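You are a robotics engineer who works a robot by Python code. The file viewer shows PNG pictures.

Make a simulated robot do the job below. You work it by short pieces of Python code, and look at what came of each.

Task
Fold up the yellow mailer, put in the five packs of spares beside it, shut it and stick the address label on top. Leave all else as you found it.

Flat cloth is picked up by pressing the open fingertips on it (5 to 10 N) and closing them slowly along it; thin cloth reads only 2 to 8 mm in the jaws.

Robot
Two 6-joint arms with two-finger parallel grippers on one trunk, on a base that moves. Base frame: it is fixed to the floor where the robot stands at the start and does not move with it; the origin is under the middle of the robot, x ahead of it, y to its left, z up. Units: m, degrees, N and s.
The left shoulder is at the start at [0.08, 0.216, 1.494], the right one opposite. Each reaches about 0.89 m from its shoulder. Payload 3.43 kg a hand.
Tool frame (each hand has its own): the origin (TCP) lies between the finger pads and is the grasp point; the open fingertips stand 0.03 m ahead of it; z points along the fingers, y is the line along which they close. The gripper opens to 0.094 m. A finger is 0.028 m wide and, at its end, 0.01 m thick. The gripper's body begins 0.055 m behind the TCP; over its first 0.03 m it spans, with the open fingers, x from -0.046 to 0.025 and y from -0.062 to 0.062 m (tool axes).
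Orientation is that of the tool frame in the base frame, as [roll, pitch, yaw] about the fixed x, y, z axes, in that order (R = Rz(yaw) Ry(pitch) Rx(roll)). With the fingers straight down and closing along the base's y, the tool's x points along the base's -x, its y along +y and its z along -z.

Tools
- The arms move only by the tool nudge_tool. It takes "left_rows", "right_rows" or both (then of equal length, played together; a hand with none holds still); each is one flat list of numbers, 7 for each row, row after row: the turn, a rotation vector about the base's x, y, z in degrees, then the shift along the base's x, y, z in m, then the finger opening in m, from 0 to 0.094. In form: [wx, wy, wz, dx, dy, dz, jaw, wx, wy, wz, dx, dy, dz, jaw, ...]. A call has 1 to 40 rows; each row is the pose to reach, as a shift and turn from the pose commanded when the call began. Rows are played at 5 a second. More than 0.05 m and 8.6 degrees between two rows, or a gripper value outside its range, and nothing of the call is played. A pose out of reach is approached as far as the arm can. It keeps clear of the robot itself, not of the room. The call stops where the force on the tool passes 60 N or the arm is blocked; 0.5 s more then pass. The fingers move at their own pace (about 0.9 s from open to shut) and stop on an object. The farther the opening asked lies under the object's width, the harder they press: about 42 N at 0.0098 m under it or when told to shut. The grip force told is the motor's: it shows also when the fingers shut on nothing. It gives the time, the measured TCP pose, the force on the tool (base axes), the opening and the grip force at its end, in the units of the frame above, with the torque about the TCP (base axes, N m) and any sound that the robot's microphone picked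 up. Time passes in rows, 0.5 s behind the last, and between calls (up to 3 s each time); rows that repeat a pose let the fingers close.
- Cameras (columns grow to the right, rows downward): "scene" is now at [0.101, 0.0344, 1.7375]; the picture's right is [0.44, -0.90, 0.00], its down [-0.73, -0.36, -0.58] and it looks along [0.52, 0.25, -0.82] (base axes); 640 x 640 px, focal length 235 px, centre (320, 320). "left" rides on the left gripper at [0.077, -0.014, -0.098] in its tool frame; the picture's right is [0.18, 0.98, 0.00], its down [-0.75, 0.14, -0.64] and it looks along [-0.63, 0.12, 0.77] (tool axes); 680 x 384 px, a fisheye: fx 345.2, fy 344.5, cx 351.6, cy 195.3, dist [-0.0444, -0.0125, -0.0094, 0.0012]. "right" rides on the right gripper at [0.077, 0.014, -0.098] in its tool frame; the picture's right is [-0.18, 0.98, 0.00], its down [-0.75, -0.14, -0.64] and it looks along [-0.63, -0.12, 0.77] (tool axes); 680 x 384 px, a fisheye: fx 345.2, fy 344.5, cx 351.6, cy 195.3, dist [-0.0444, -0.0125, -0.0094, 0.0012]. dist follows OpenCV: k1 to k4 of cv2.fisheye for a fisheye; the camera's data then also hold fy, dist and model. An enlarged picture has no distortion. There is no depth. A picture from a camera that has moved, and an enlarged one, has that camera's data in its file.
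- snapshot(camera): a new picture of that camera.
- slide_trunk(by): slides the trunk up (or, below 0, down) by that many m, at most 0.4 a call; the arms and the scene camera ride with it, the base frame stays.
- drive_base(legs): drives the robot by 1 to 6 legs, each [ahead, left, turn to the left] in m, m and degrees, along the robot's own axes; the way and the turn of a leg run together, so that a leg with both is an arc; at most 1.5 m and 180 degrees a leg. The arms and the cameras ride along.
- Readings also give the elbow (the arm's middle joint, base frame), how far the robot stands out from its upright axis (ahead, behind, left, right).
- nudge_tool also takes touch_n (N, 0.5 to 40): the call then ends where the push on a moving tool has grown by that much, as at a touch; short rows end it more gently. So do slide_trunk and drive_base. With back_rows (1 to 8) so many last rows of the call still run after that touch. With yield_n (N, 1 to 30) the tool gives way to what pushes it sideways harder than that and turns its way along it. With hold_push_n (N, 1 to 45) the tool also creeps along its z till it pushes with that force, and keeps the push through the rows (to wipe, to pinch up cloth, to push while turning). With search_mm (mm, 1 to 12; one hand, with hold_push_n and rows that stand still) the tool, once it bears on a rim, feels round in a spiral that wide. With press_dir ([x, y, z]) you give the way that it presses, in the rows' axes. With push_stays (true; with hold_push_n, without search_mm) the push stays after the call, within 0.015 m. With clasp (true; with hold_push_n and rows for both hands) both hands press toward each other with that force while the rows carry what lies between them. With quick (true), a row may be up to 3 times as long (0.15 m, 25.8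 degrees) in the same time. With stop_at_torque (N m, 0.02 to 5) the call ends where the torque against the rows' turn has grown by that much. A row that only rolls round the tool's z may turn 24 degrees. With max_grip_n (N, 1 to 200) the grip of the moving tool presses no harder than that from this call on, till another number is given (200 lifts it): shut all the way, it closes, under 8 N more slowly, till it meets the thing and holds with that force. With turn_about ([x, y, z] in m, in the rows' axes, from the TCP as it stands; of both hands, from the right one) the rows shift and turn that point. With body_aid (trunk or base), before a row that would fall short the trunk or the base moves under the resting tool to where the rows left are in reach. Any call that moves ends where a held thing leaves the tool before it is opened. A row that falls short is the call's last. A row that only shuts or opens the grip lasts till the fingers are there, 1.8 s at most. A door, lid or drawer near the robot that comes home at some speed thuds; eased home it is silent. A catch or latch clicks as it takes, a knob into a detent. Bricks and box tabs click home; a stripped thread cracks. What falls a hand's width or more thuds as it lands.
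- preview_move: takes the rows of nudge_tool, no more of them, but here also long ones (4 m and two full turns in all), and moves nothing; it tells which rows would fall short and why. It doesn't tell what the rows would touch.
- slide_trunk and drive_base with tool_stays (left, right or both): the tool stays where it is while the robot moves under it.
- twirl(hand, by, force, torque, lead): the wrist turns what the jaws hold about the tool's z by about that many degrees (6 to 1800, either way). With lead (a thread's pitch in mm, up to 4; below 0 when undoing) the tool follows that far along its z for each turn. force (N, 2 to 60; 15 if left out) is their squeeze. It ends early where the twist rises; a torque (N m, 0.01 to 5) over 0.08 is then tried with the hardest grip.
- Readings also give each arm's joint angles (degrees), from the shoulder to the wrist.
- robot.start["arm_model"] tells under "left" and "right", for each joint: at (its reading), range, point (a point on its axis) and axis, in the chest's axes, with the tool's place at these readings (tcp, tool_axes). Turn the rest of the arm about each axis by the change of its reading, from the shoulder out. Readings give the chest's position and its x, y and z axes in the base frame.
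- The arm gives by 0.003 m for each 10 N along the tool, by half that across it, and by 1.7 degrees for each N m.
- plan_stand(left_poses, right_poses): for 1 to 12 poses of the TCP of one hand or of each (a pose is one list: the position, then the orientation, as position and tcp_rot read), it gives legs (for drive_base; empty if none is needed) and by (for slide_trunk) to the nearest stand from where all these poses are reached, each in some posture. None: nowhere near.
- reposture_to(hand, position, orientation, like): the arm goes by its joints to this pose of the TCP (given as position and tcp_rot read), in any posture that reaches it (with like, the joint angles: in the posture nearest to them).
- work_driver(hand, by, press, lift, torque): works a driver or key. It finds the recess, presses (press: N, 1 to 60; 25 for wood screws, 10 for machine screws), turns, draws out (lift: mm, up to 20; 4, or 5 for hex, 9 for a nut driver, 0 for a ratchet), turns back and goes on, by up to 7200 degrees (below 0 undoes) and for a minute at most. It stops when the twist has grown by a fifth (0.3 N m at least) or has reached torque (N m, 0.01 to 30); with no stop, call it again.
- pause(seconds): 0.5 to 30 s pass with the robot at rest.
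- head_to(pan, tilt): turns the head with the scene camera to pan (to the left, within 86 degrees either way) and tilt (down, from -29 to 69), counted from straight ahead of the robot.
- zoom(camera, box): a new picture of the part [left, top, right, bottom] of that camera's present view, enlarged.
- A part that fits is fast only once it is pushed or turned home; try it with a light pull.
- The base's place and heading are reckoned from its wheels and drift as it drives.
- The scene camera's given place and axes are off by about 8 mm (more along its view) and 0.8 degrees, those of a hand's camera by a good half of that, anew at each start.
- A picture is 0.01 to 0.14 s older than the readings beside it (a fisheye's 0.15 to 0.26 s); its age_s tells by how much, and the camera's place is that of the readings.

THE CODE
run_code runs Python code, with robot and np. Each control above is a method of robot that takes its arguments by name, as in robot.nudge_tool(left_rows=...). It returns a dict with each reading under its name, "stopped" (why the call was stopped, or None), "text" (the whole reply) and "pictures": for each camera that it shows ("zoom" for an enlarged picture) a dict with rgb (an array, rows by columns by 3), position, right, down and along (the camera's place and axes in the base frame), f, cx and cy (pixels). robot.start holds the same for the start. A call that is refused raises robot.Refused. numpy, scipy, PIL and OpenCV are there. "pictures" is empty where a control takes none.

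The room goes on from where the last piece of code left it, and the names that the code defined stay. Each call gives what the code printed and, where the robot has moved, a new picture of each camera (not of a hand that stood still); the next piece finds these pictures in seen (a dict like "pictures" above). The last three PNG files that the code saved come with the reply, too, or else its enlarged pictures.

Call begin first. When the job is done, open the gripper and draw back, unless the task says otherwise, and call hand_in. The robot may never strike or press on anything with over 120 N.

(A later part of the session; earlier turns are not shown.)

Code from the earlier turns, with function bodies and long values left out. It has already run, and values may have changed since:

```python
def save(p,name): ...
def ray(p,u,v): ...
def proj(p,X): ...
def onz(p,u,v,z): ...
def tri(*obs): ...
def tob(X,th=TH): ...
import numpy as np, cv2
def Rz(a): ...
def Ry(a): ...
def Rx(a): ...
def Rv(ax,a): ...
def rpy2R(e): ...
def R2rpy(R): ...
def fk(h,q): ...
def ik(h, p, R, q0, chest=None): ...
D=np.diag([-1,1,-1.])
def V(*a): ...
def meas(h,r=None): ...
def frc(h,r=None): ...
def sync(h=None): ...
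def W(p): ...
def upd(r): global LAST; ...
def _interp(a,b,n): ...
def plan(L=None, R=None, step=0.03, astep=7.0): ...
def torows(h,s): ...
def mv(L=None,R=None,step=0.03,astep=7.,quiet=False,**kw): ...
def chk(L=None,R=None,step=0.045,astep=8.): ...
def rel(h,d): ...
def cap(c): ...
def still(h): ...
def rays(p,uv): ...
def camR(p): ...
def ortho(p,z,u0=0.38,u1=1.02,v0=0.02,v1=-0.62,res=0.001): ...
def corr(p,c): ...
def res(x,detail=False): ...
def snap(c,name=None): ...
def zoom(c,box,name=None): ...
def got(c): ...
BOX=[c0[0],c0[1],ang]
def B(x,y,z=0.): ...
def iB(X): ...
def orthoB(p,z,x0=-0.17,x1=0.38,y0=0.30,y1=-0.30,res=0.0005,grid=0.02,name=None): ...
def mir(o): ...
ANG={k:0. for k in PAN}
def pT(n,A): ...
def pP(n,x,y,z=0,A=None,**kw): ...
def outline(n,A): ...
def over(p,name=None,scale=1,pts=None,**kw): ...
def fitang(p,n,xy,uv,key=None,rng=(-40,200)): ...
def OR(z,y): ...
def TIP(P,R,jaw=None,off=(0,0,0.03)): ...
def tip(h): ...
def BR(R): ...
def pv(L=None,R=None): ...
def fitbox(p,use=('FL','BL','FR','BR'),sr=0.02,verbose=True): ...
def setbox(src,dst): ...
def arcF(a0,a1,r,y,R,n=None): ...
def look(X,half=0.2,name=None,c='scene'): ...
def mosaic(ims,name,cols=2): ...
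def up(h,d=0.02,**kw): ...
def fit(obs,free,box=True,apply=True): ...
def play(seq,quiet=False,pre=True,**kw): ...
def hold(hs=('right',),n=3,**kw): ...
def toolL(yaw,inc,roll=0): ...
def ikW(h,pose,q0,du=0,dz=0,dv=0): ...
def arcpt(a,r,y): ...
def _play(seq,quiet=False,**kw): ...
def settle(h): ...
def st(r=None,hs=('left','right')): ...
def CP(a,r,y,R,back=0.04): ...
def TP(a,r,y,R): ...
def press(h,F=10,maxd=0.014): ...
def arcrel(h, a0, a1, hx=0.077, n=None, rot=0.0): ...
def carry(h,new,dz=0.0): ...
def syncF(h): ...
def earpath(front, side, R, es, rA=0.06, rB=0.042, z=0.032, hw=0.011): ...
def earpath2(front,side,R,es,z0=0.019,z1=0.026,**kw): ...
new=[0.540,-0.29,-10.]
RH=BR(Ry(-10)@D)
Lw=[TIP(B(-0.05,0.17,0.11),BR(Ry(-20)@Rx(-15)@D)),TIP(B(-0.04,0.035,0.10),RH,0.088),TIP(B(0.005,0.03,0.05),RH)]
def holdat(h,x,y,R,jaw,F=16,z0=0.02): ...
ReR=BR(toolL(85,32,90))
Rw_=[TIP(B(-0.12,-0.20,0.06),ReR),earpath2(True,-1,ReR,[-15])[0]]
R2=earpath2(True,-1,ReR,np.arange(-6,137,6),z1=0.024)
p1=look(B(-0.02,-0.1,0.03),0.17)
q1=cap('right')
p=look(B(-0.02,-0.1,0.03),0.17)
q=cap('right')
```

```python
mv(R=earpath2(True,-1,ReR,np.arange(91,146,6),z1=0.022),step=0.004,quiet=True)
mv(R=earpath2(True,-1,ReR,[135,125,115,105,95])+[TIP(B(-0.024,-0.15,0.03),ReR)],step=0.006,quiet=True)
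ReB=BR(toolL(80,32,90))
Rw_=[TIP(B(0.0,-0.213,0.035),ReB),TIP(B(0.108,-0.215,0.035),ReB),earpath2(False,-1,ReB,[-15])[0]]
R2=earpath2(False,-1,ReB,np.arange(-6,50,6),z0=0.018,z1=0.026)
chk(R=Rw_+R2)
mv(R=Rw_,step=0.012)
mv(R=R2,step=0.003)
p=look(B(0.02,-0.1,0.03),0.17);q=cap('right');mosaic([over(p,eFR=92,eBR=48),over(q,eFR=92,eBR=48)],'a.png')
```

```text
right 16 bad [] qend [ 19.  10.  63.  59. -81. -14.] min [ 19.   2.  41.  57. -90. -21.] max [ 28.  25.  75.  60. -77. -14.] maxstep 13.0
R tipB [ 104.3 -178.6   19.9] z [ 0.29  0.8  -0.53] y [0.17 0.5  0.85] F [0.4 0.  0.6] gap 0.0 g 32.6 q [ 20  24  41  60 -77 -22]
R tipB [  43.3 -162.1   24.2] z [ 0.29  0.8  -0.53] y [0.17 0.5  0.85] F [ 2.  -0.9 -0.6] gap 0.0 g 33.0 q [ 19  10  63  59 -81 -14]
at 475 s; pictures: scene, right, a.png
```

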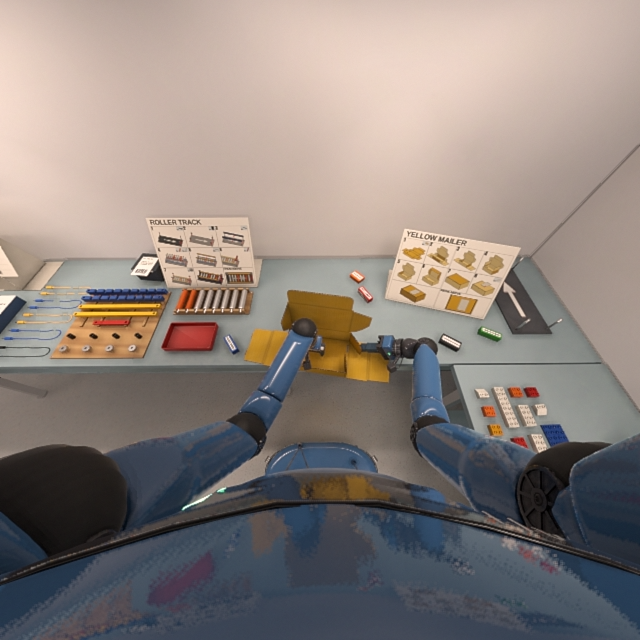

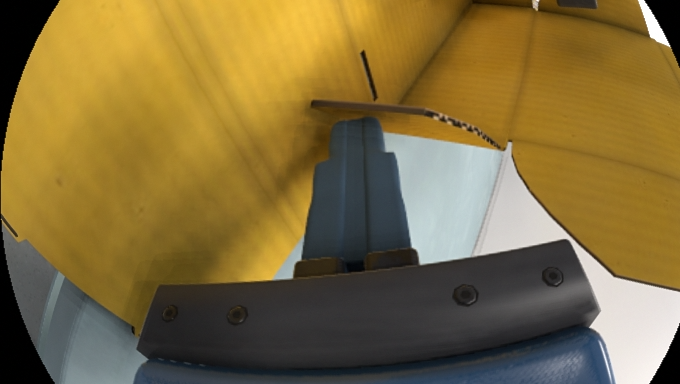

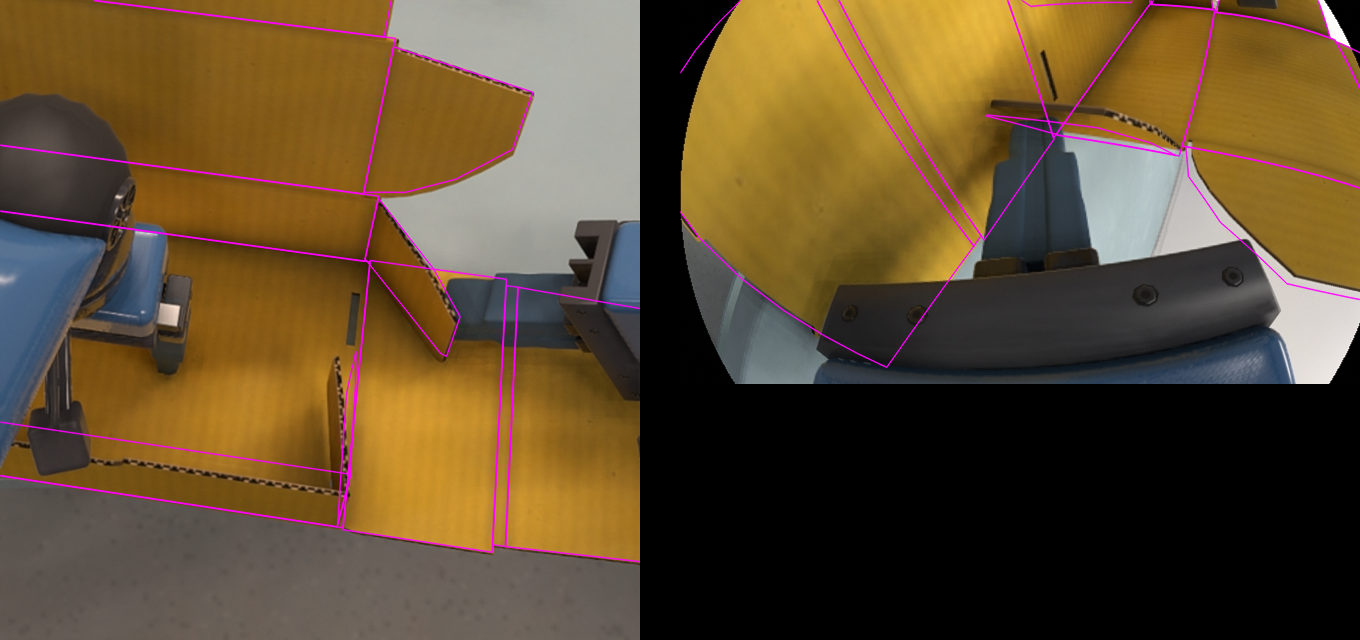

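```python
mv(R=earpath2(False,-1,ReB,np.arange(54,139,6),z1=0.024),step=0.003)
mv(R=earpath2(False,-1,ReB,[128,115,105,95])+[TIP(B(0.024,-0.16,0.035),ReB)],step=0.006)
p=look(B(0.0,-0.06,0.03),0.2);q=cap('right');mosaic([over(p,eFR=99,eBR=92,F=80),over(q,eFR=99,eBR=92,F=80)],'a.png')
```

```text
R tipB [ 35.3 -92.6  24.5] z [ 0.29  0.8  -0.53] y [0.18 0.5  0.85] F [ 0.1 -1.7 -1.5] gap 0.0 g 32.6 q [  8   7  67  61 -72  -8]
R tipB [  21.4 -159.5   36.3] z [ 0.29  0.8  -0.53] y [0.18 0.5  0.85] F [0.  0.  0.1] gap 0.0 g 32.3 q [ 19   5  72  59 -83 -11]
at 486 s; pictures: scene, right, a.png
```

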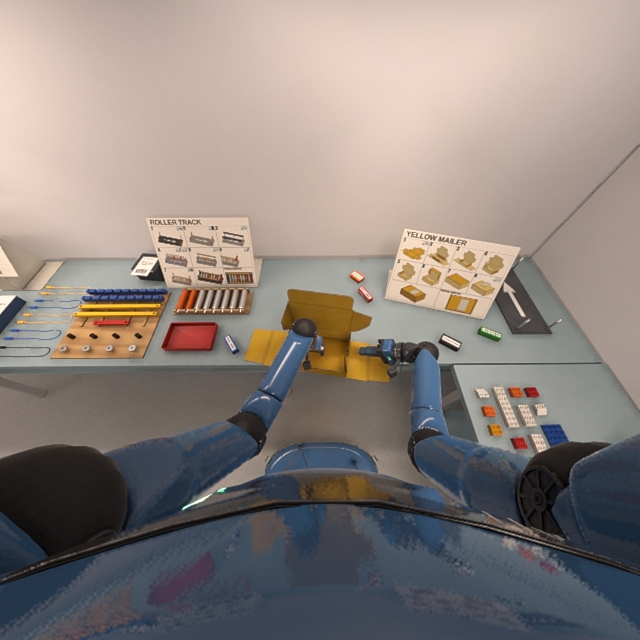

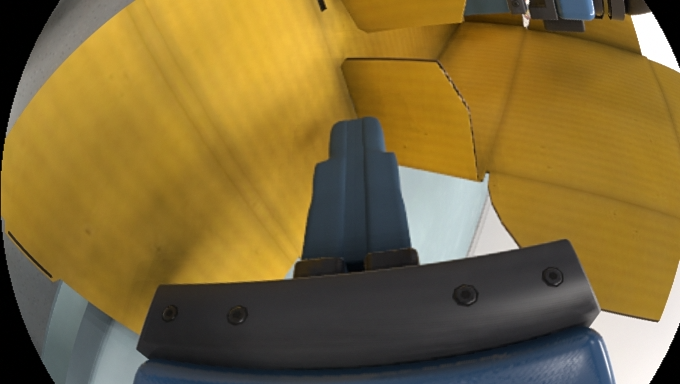

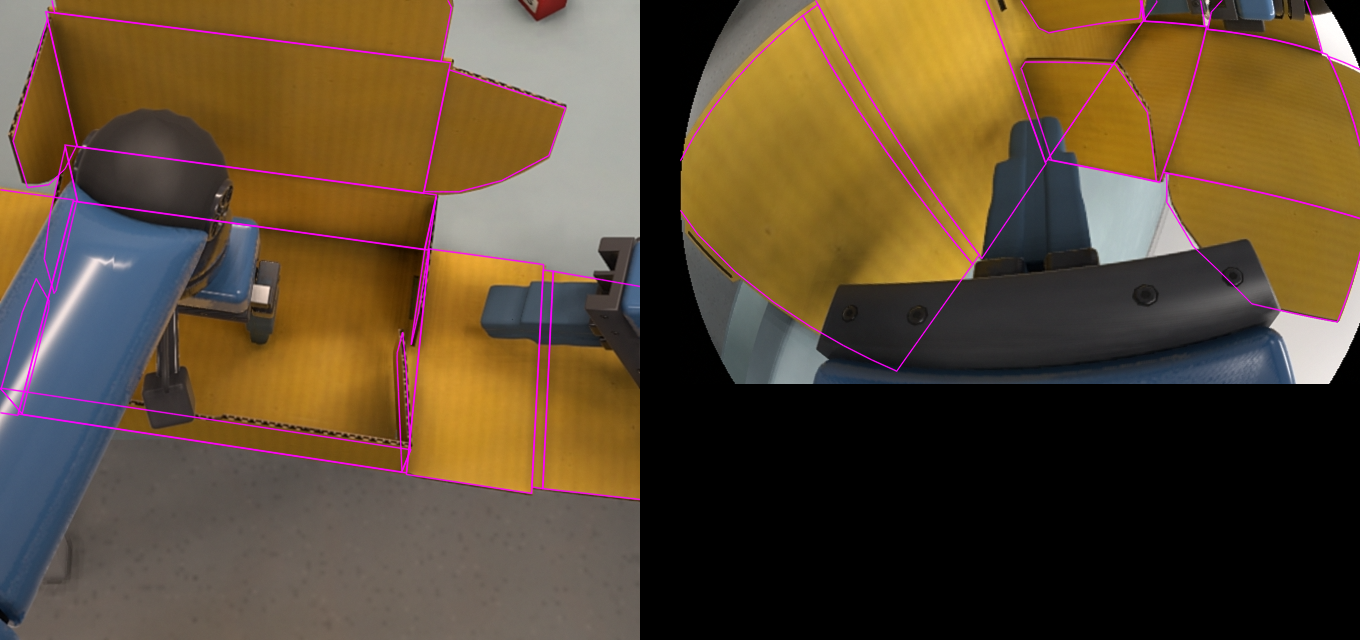

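```python
ANG.update(F=82,eFR=99,eBR=92,Bk=91)
Rq=BR(toolL(58,25,90))
Rw_=[TIP(B(0.02,-0.17,0.10),Rq),TP(105,0.16,-0.125,Rq)]+[TP(a,0.16,-0.118,Rq) for a in (100,95,90,86,83)]
chk(R=Rw_)
mv(R=Rw_,step=0.008)
mv(R=[TP(95,0.16,-0.118,Rq),TP(108,0.16,-0.14,Rq)],step=0.01)
p=look(B(0.03,-0.04,0.08),0.24);q=cap('right');mosaic([over(p,Bk=86),over(q,Bk=86)],'a.png')
```

```text
right 10 bad [] qend [ 10.   1.  95.  59. -65.  20.] min [ 10.  -9.  80.  59. -79.  -6.] max [ 20.   1. 104.  65. -65.  21.] maxstep 8.0
R tipB [  94.5 -118.   163. ] z [ 0.61  0.68 -0.42] y [0.28 0.31 0.91] F [-0.5  0.6  0.2] gap 0.0 g 33.2 q [ 10   1  95  59 -65  20]
R tipB [  27.6 -140.6  154.9] z [ 0.61  0.68 -0.42] y [0.28 0.31 0.91] F [-0.2 -0.2  1.1] gap 0.0 g 33.3 q [ 14 -10 105  61 -68  17]
at 494 s; pictures: scene, right, a.png
```

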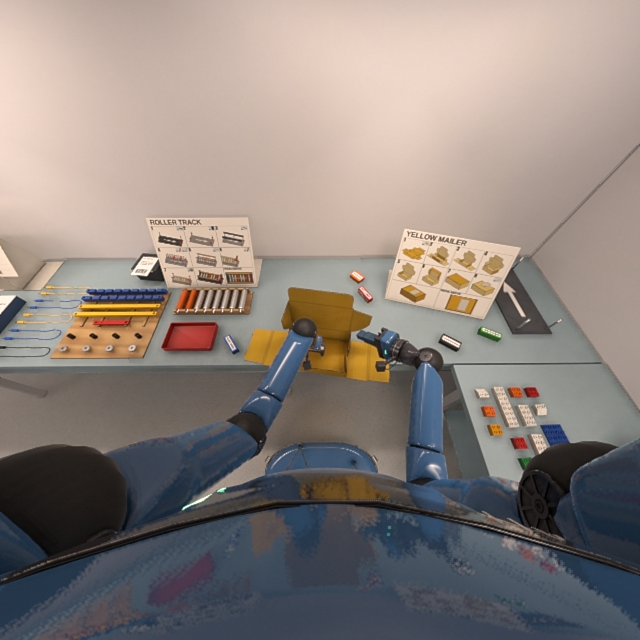

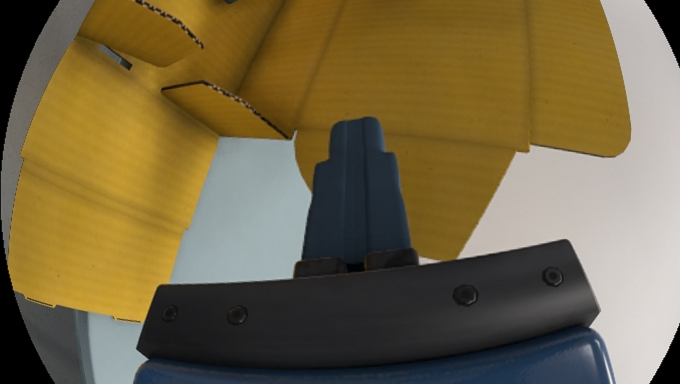

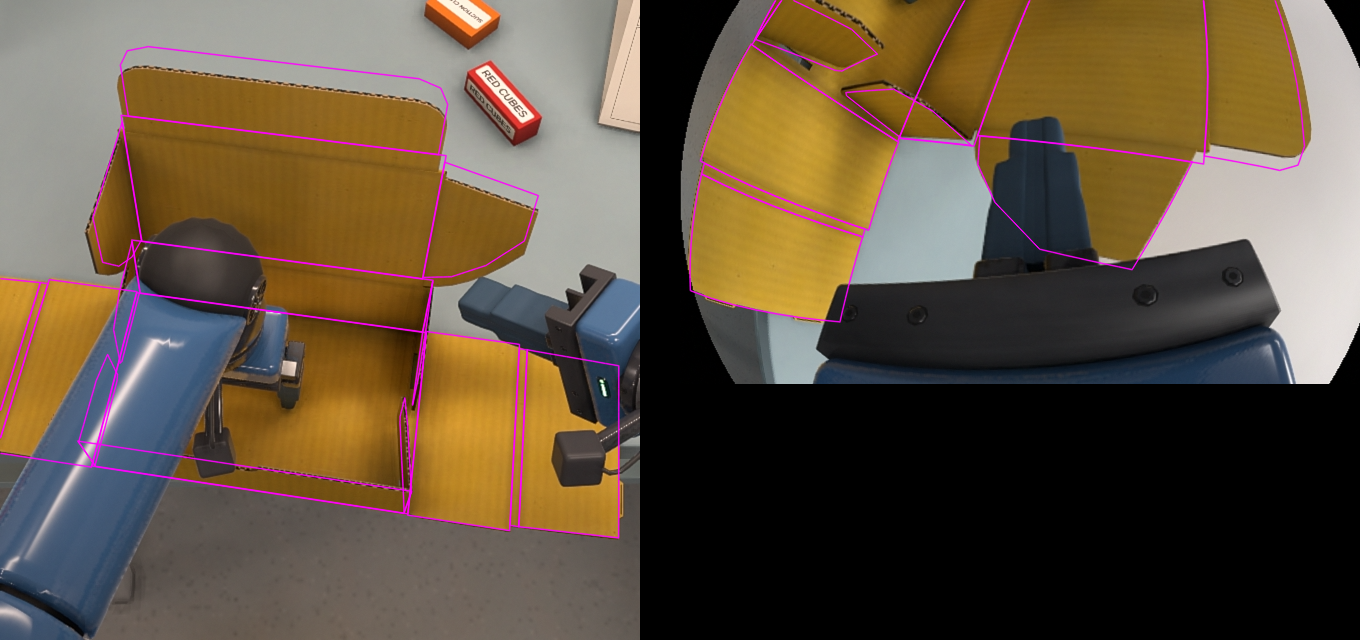

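```python
mv(R=[TP(a,0.16,-0.112,Rq) for a in (100,92,86,80,74)],step=0.008);hold(('right',),4)
mv(R=[TP(90,0.16,-0.118,Rq),TP(108,0.16,-0.14,Rq)],step=0.01)
p=look(B(0.03,-0.04,0.08),0.24);q=cap('right');mosaic([over(p,Bk=84),over(q,Bk=84)],'a.png')
```

```text
R tipB [ 119.  -112.3  155.5] z [ 0.6   0.68 -0.42] y [0.28 0.31 0.91] F [-1.2  1.2 -0.4] gap 0.0 g 33.1 q [  9   5  90  59 -63  19]
R tipB [  26.5 -140.8  155.6] z [ 0.61  0.68 -0.42] y [0.28 0.31 0.91] F [ 0.4 -0.1  0.2] gap 0.0 g 32.5 q [ 14 -10 105  61 -68  17]
at 501 s; pictures: scene, a.png
```

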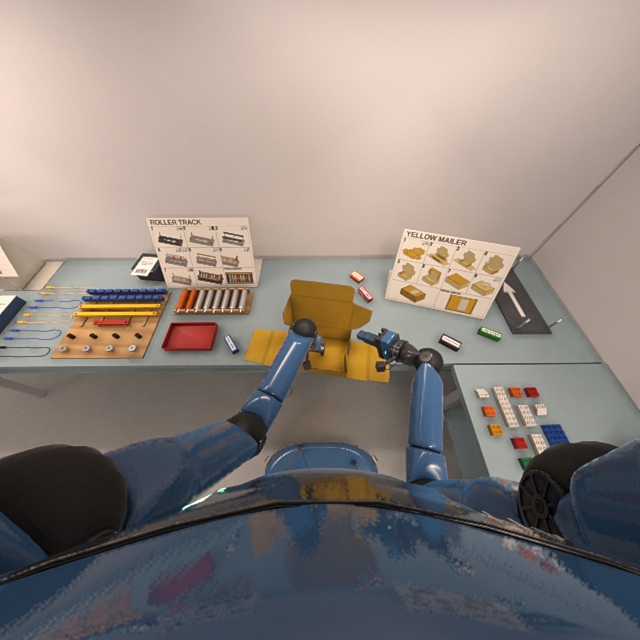

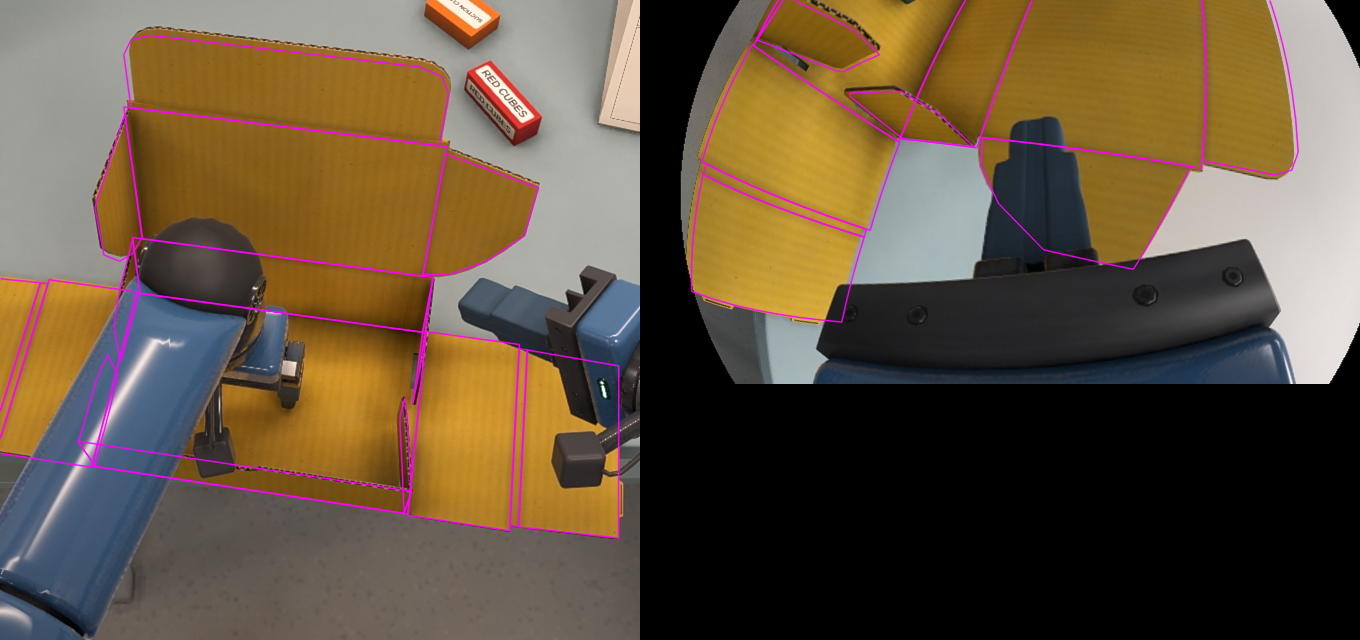

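```python
ANG.update(Bk=84,lid=0.5)
Rs=BR(toolL(72,22,90))
def SP(side,a,r,x,R): return TIP(B(x,side*(0.121+r*np.cos(np.radians(a))),0.002+r*np.sin(np.radians(a))),R)
def TPH(side,phi,r,x,R): return TIP(B(x,side*(0.119-r*np.sin(np.radians(phi))),0.078+r*np.cos(np.radians(phi))),R)
Rw_=[TIP(B(-0.03,-0.25,0.11),Rs),TIP(B(-0.045,-0.305,0.06),Rs),TIP(B(-0.045,-0.305,-0.024),Rs),TIP(B(-0.045,-0.254,-0.024),Rs)]
R2=[SP(-1,a,0.134,-0.045,Rs) for a in np.arange(-5,86,5)]
chk(R=Rw_+R2);pv(R=Rw_+R2)
```

```text
right 28 bad [] qend [ 19. -13. 102.  68. -82.   3.] min [  19.  -13.   44.   60. -103.  -40.] max [ 49.  11. 102.  68. -79.   7.] maxstep 17.0
every row is in reach
at 501 s; pictures: scene
```

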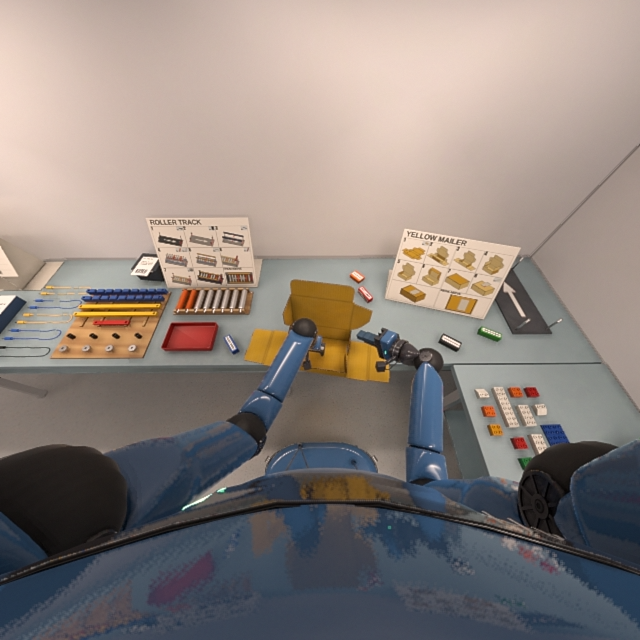

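```python
Rs=BR(toolL(72,26,90))
Rw_=[TIP(B(-0.03,-0.25,0.11),Rs),TIP(B(-0.045,-0.297,0.06),Rs),TIP(B(-0.045,-0.297,-0.022),Rs),TIP(B(-0.045,-0.257,-0.027),Rs)]
mv(R=Rw_[:2],step=0.02,quiet=True);mv(R=Rw_[2:],step=0.007)
q0=cap('right')
mv(R=[SP(-1,a,0.136,-0.045,Rs) for a in np.arange(-5,42,5)],step=0.006)
p=look(B(0.0,-0.12,0.04),0.2);q=cap('right');mosaic([over(p,sR=44),over(q,sR=44),over(q0)],'a.png')
```

```text
R tipB [ -44.6 -257.2  -27.5] z [ 0.42  0.79 -0.44] y [0.2  0.39 0.9 ] F [-0.1 -0.7  0. ] gap 0.0 g 32.5 q [ 41   3  57  61 -88 -32]
R tipB [ -45.6 -225.7   90.2] z [ 0.42  0.79 -0.44] y [0.2  0.39 0.9 ] F [ 0.7 -2.8  0.7] gap 0.0 g 32.8 q [ 36  -8  92  63 -95  -9]
at 513 s; pictures: scene, right, a.png
```

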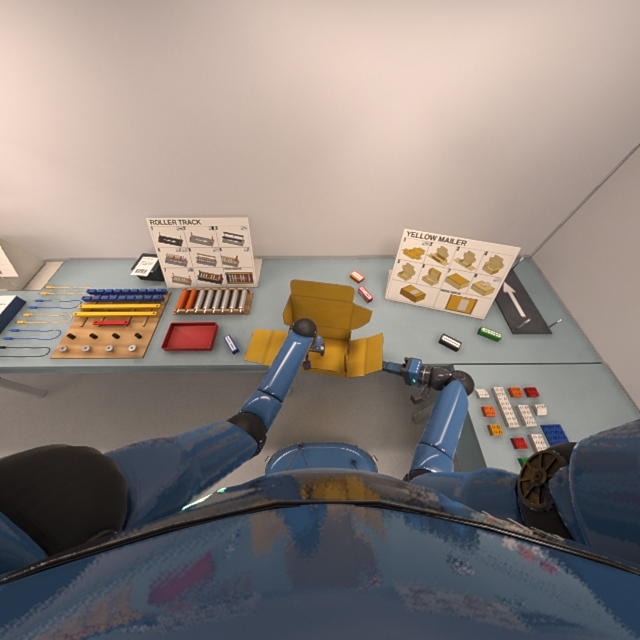

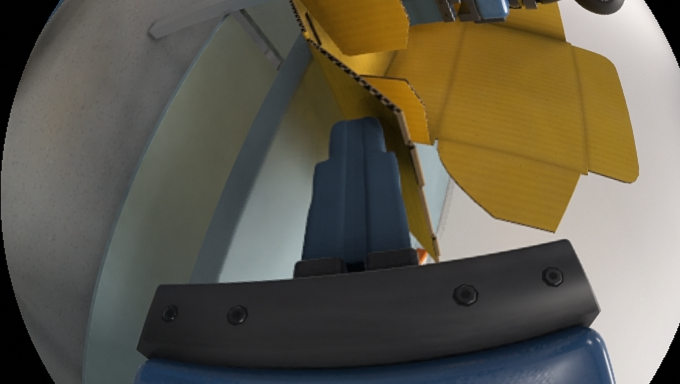

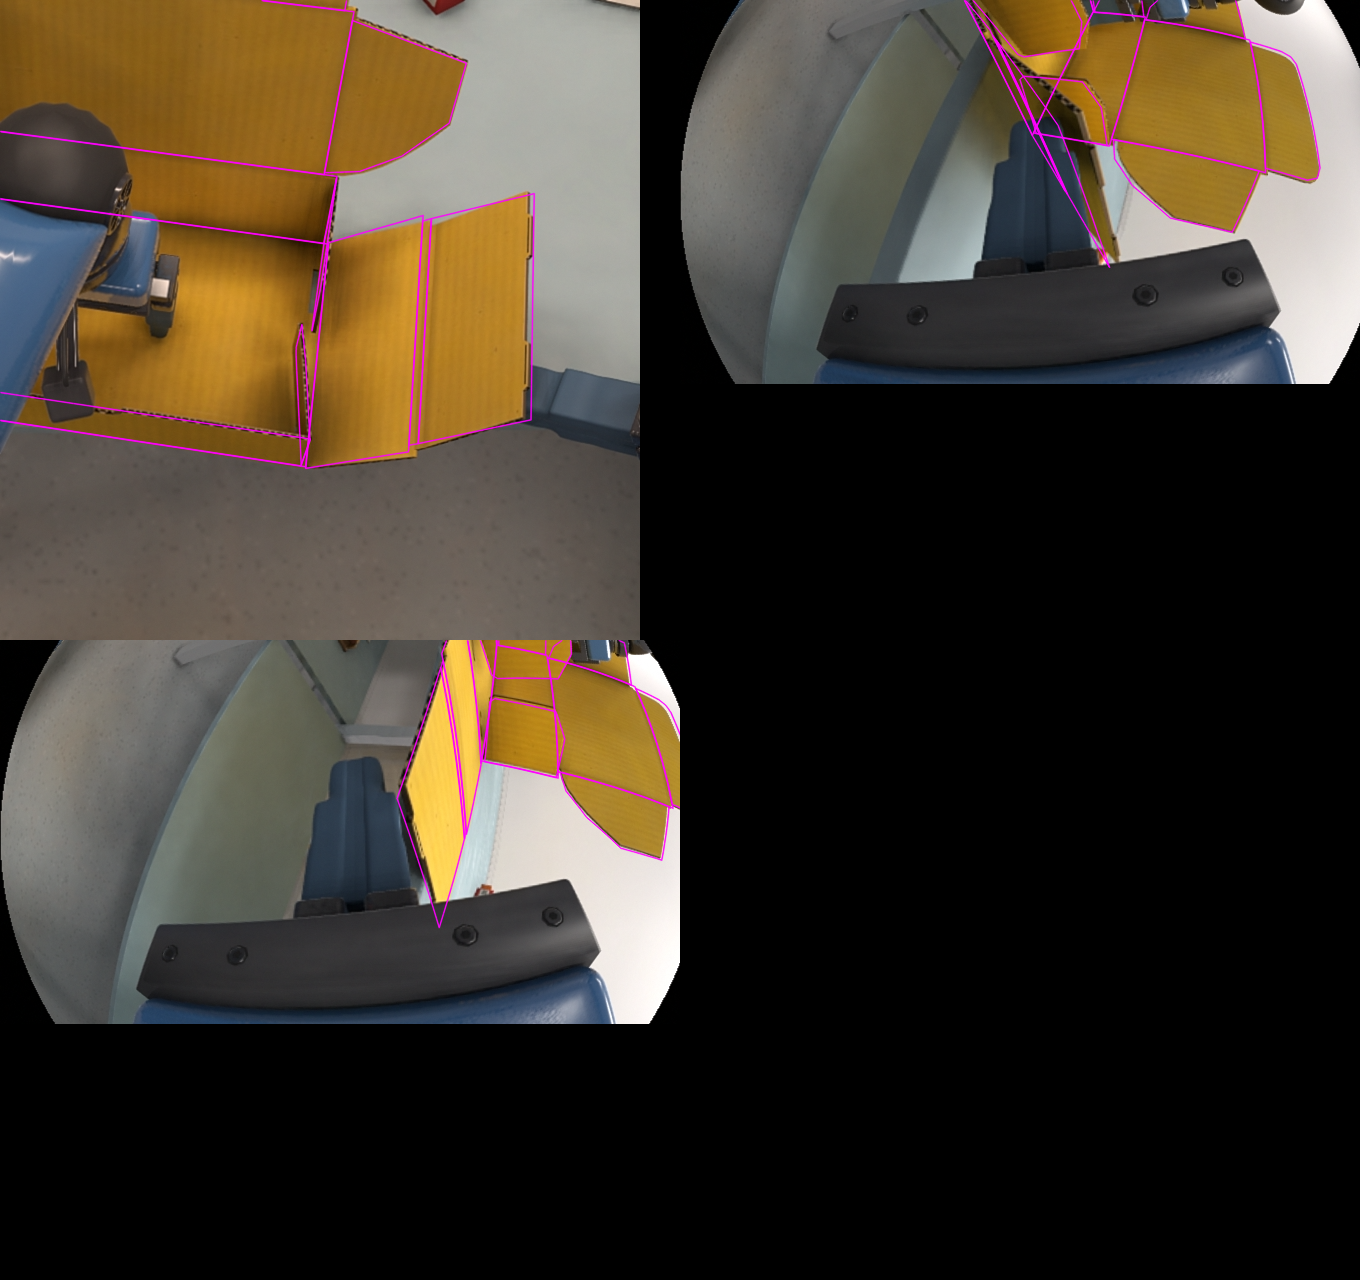

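```python
R2=[SP(-1,a,0.136-0.005*(a-45)/45,-0.045,Rs) for a in np.arange(45,91,5)]+[TPH(-1,f,0.055,-0.045,Rs) for f in (10,20,30,40)]
mv(R=R2,step=0.005);st(hs=['left'])
p=look(B(0.0,-0.10,0.06),0.17);q=cap('right');ql=cap('left');k=dict(sR=90,tR=25,iR=22);mosaic([over(p,**k),over(q,**k),p['rgb'],over(ql,**k)],'a.png')
```

```text
R tipB [-45.8 -83.7 120.5] z [ 0.43  0.79 -0.44] y [0.2  0.39 0.9 ] F [ 1.  -2.3  0.4] gap 0.0 g 32.7 q [  7 -14 103  63 -71   8]
L tipB [ 6.7 31.2  6.7] z [ 0.17 -0.03 -0.98] y [0.17 0.99 0.  ] F [-2.4  3.4 28.2] gap 0.0887 g 0.1 q [-23  12  78  -2 -80  14]
at 521 s; pictures: scene, right, a.png
```

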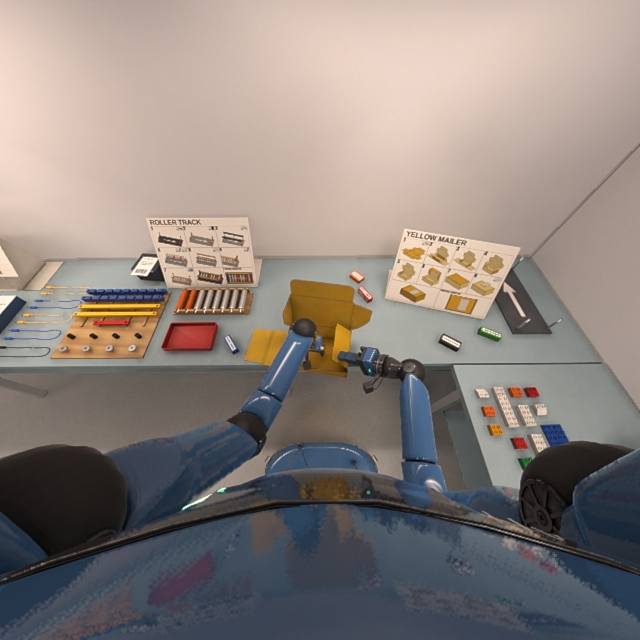

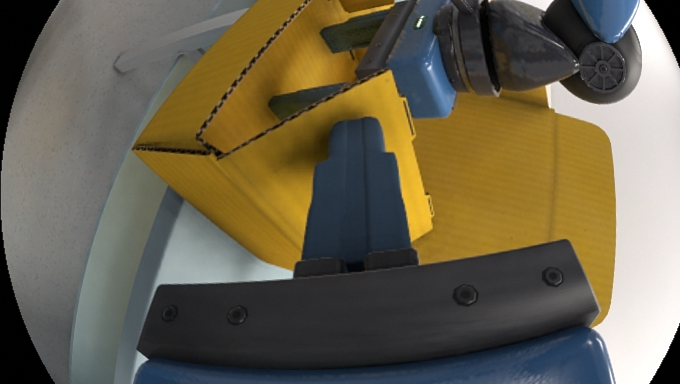

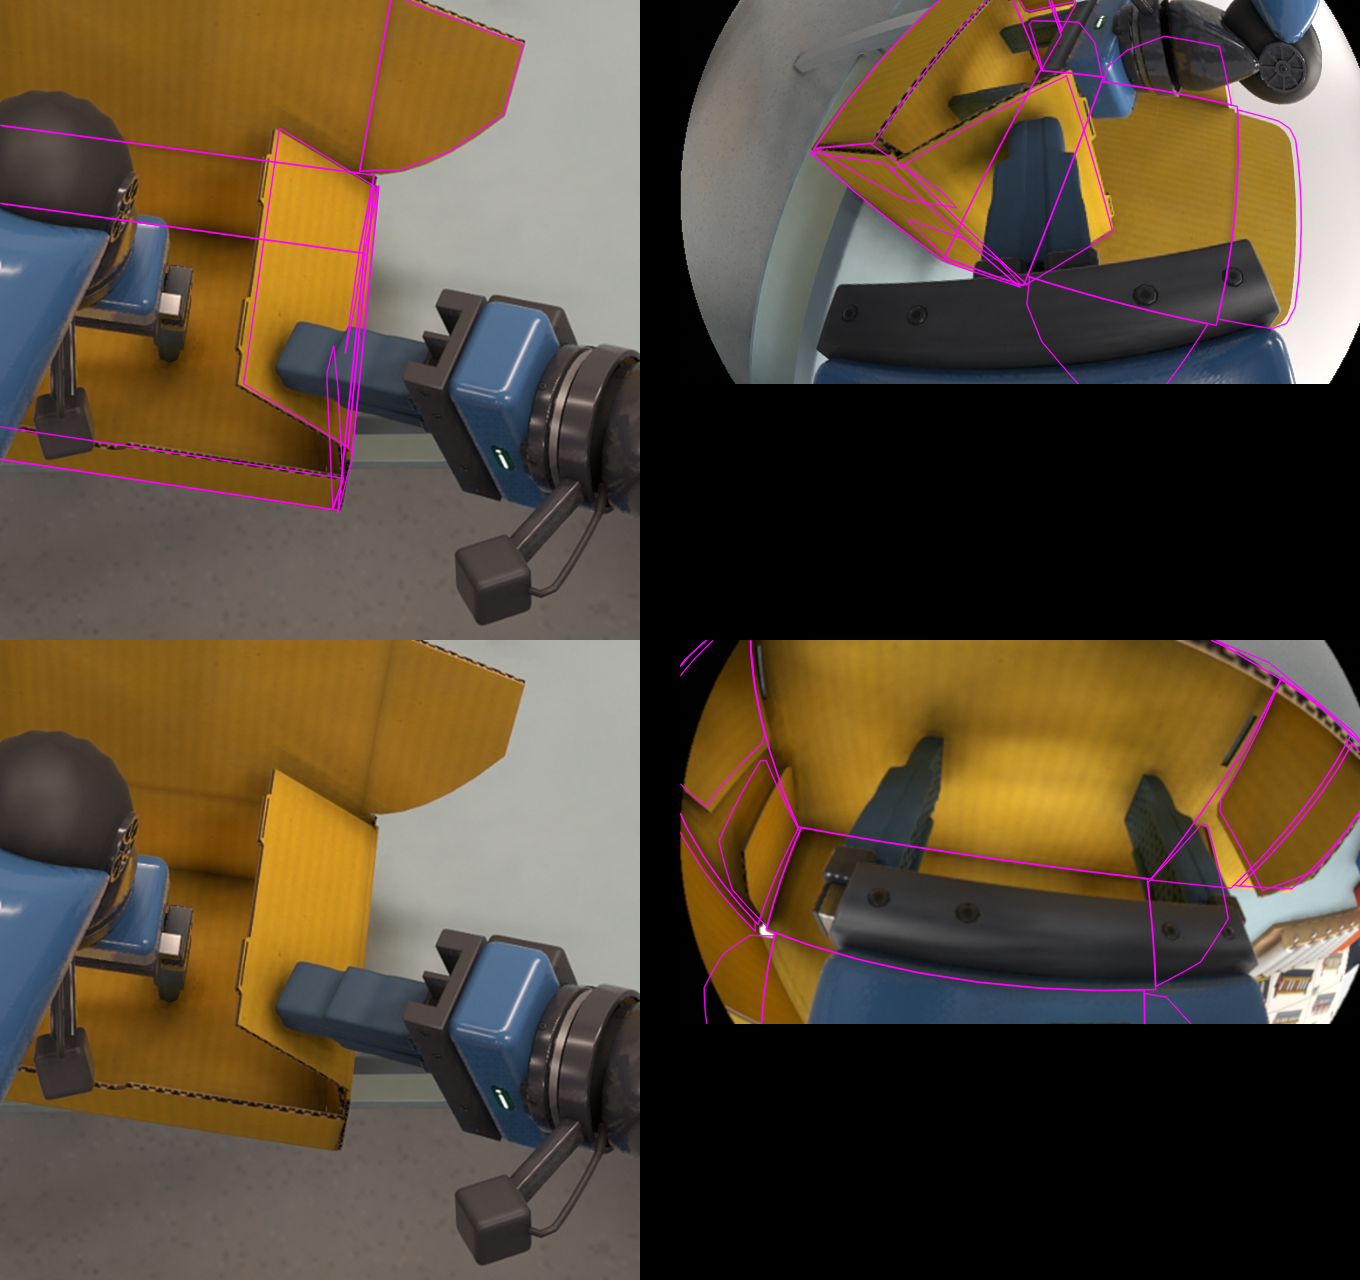

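```python
mv(R=[TPH(-1,f,0.055,-0.045,Rs) for f in (25,10)]+[SP(-1,a,0.131,-0.045,Rs) for a in np.arange(88,44,-8)]+[TIP(B(-0.03,-0.245,0.10),Rs)],step=0.008)
def plier(side,I,O,x=-0.003,jaw=None):
    I=np.array(I,float)/1000;O=np.array(O,float)/1000;d=I-O;g=np.linalg.norm(d);tau=np.degrees(np.arctan2(d[1],d[0]));m=(I+O)/2
    R=BR(Rx(-side*tau)@D)
    return TIP(B(x,side*(0.121-m[0]),m[1]),R,round(float(g),4) if jaw is None else jaw)
def Ipt(phi,l=47):
    b=list(BOX);X=iB(pP('iR',0,-(203+l),-1.5,sR=90,tR=0.55*phi,iR=0.45*phi));return np.array([(X[1]+0.121)*1000,X[2]*1000])
for f in (22,45,70,90,110,125,140,160,180): print(f,Ipt(f).round(1))
PATH=[plier(-1,(-108,118),(-129,40)),plier(-1,(-70,122),(-91,44)),plier(-1,(-20,127),(-41,49)),plier(-1,Ipt(20),(-4,49))]
P2=[plier(-1,Ipt(f),(-3.5,min(50,Ipt(f)[1]))) for f in (32,45,58,70,80,90,100,110,120,130,140,150,158,165)]
print([w[2] for w in PATH+P2])
chk(R=PATH+P2);pv(R=PATH+P2)
p=look(B(0.0,-0.10,0.06),0.17);q=cap('right');k=dict(sR=54,tR=3,iR=3);mosaic([over(p,**k),over(q,**k)],'a.png')
```

```text
R tipB [ -31.9 -246.4  102.3] z [ 0.42  0.79 -0.44] y [0.2  0.39 0.9 ] F [1.1 0.6 0.4] gap 0.0 g 33.1 q [ 38  -5  91  63 -97  -8]
22 [ 17.6 128. ]
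45 [ 34.9 117.7]
70 [ 47.7 100.1]
90 [51.9 83.2]
110 [50.3 66. ]
125 [45.4 54.1]
140 [37.7 43.9]
160 [24.  34.1]
180 [ 7.9 29.5]
[0.0808, 0.0808, 0.0808, 0.082, 0.0798, 0.0778, 0.075, 0.0716, 0.0683, 0.0646, 0.0606, 0.0562, 0.0515, 0.0466, 0.0412, 0.0347, 0.029, 0.0236]
right 24 bad [] qend [-16.  10.  85.   0. -95.  26.] min [ -17.    1.   55.    0. -107.  -27.] max [ 36.  15.  93.  74. -89.  27.] maxstep 14.0
every row is in reach
at 527 s; pictures: scene, right, a.png
```

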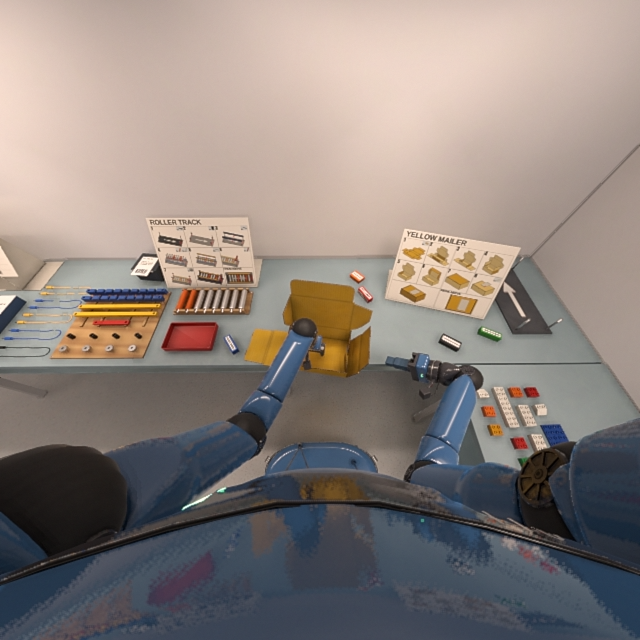

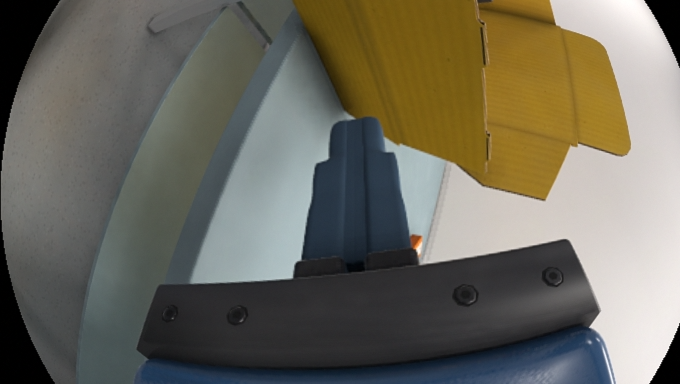

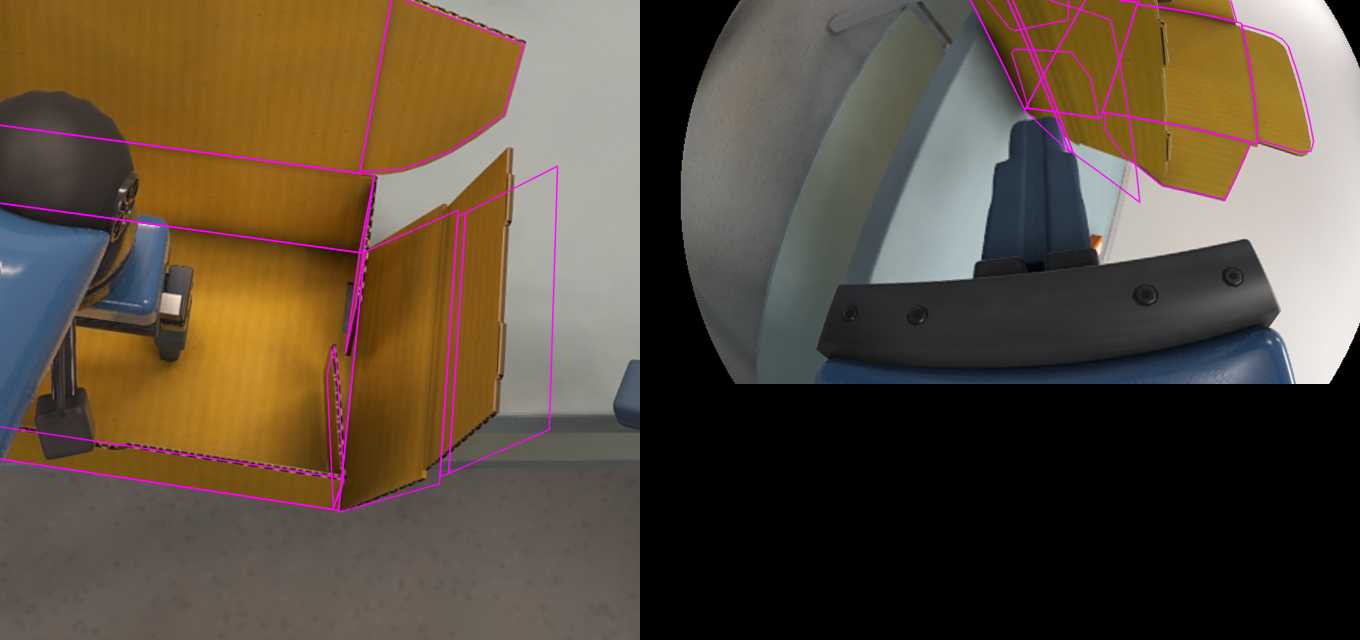

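```python
def roll_rows(side,f0,f1,df=2.5,oin=-3.5,x=-0.003,l=47):
    rows=[]
    for f in np.arange(f0,f1+0.01,df):
        I=Ipt(f,l);O=np.array([oin,min(50,I[1])]);d=I-O;g=np.linalg.norm(d);gq=0.8+4*round((g-0.8)/4)
        rows.append(plier(side,O+d/g*gq,O,x))
    return rows
mv(R=[plier(-1,(-100,122),(-121,44)),plier(-1,(-70,123),(-91,45))],step=0.01,max_grip_n=20);hold(('right',),3)
mv(R=[plier(-1,(-20,128),(-41,50)),plier(-1,(17,128),(-4,50))],step=0.004,quiet=True)
mv(R=roll_rows(-1,22.5,90),step=0.006);st(hs=['left'])
p=look(B(0.0,-0.10,0.06),0.17);q=cap('right');ql=cap('left');k=dict(sR=90,tR=50,iR=40);mosaic([over(p,**k),over(q,**k),p['rgb'],ql['rgb']],'a.png')
```

```text
R tipB [  -2.5 -202.7   84.5] z [ 0.17  0.95 -0.26] y [0.04 0.26 0.97] F [ 0.3 -0.4 -0.4] gap 0.0813 g 0.1 q [  29   11   61   69 -103  -23]
R tipB [ -3.4 -96.5  68.5] z [ 0.09  0.51 -0.86] y [0.14 0.84 0.52] F [ 1.5 -0.6  2.9] gap 0.065 g 0.1 q [ -2   4  93  30 -90  14]
L tipB [ 6.7 31.   6.7] z [ 0.17 -0.03 -0.98] y [0.17 0.99 0.  ] F [-0.8  2.8 27.3] gap 0.0887 g 0.1 q [-23  12  78  -2 -80  14]
at 540 s; pictures: scene, right, a.png
```

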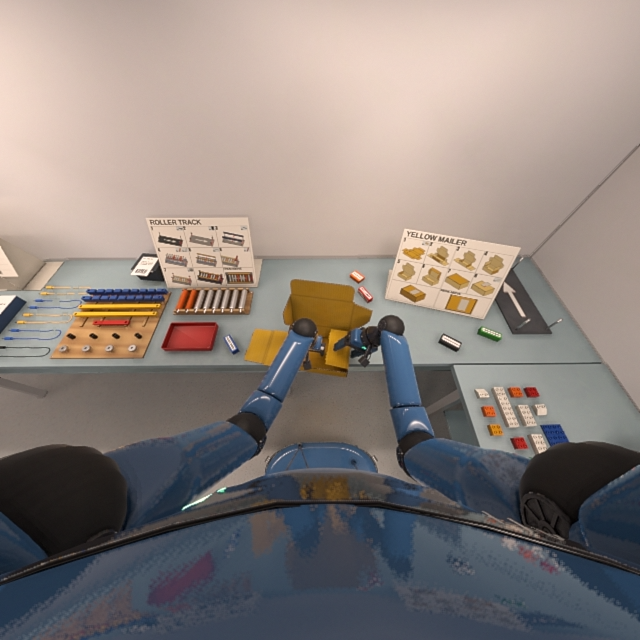

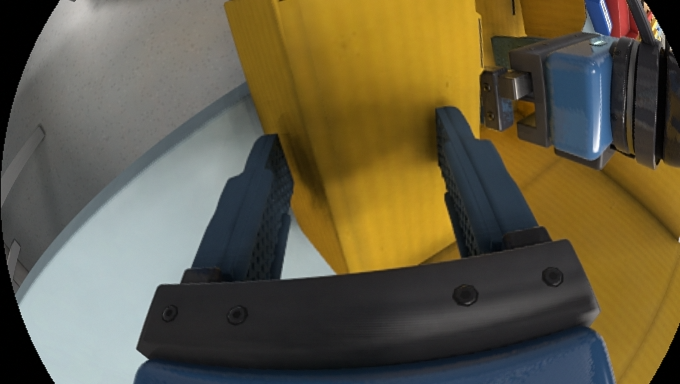

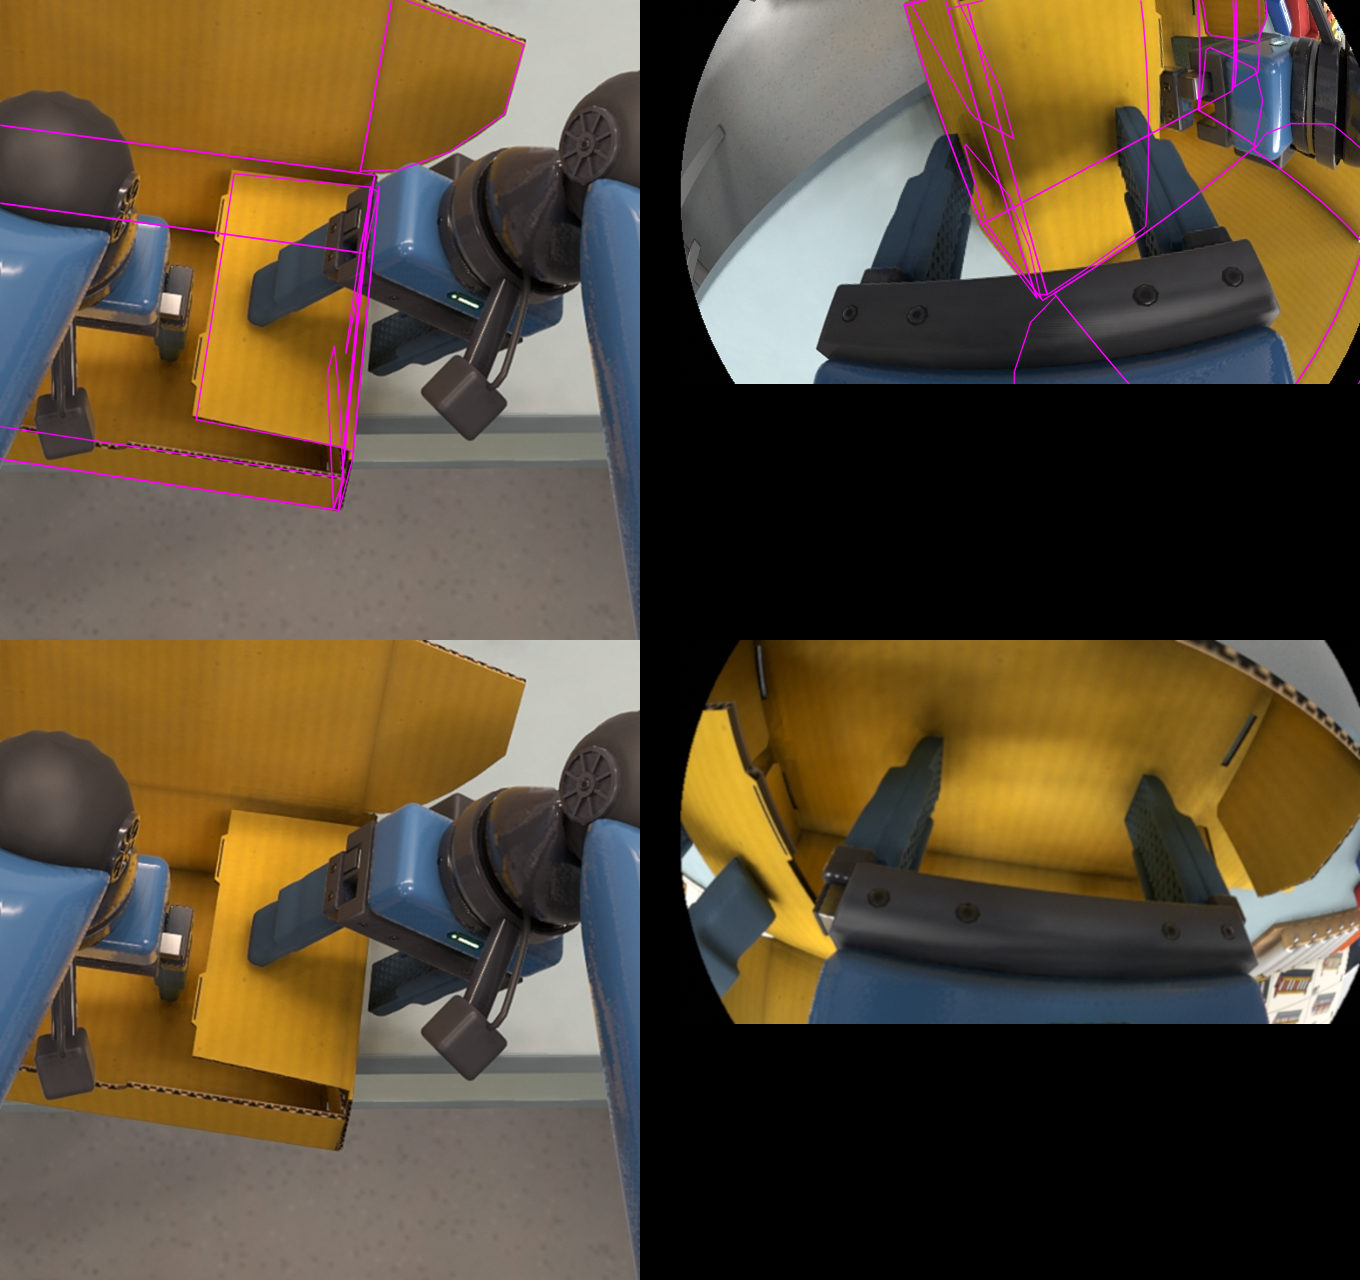

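```python
mv(R=roll_rows(-1,92.5,140),step=0.006);st(hs=['left'])
p=look(B(0.0,-0.10,0.06),0.17);q=cap('right');ql=cap('left');k=dict(sR=90,tR=77,iR=63);mosaic([over(p,**k),over(q,**k),p['rgb'],ql['rgb']],'a.png')
```

```text
R tipB [  -2.4 -103.9   45.7] z [ 0.01  0.   -1.  ] y [0.17 0.99 0.01] F [-0.2  2.1  1.7] gap 0.041 g 1.5 q [-17  10  87   0 -97  27]
L tipB [ 6.8 31.   6.7] z [ 0.17 -0.03 -0.98] y [0.17 0.99 0.  ] F [-3.3  2.  29. ] gap 0.0887 g 0.1 q [-23  12  78  -2 -80  14]
at 545 s; pictures: scene, right, a.png
```

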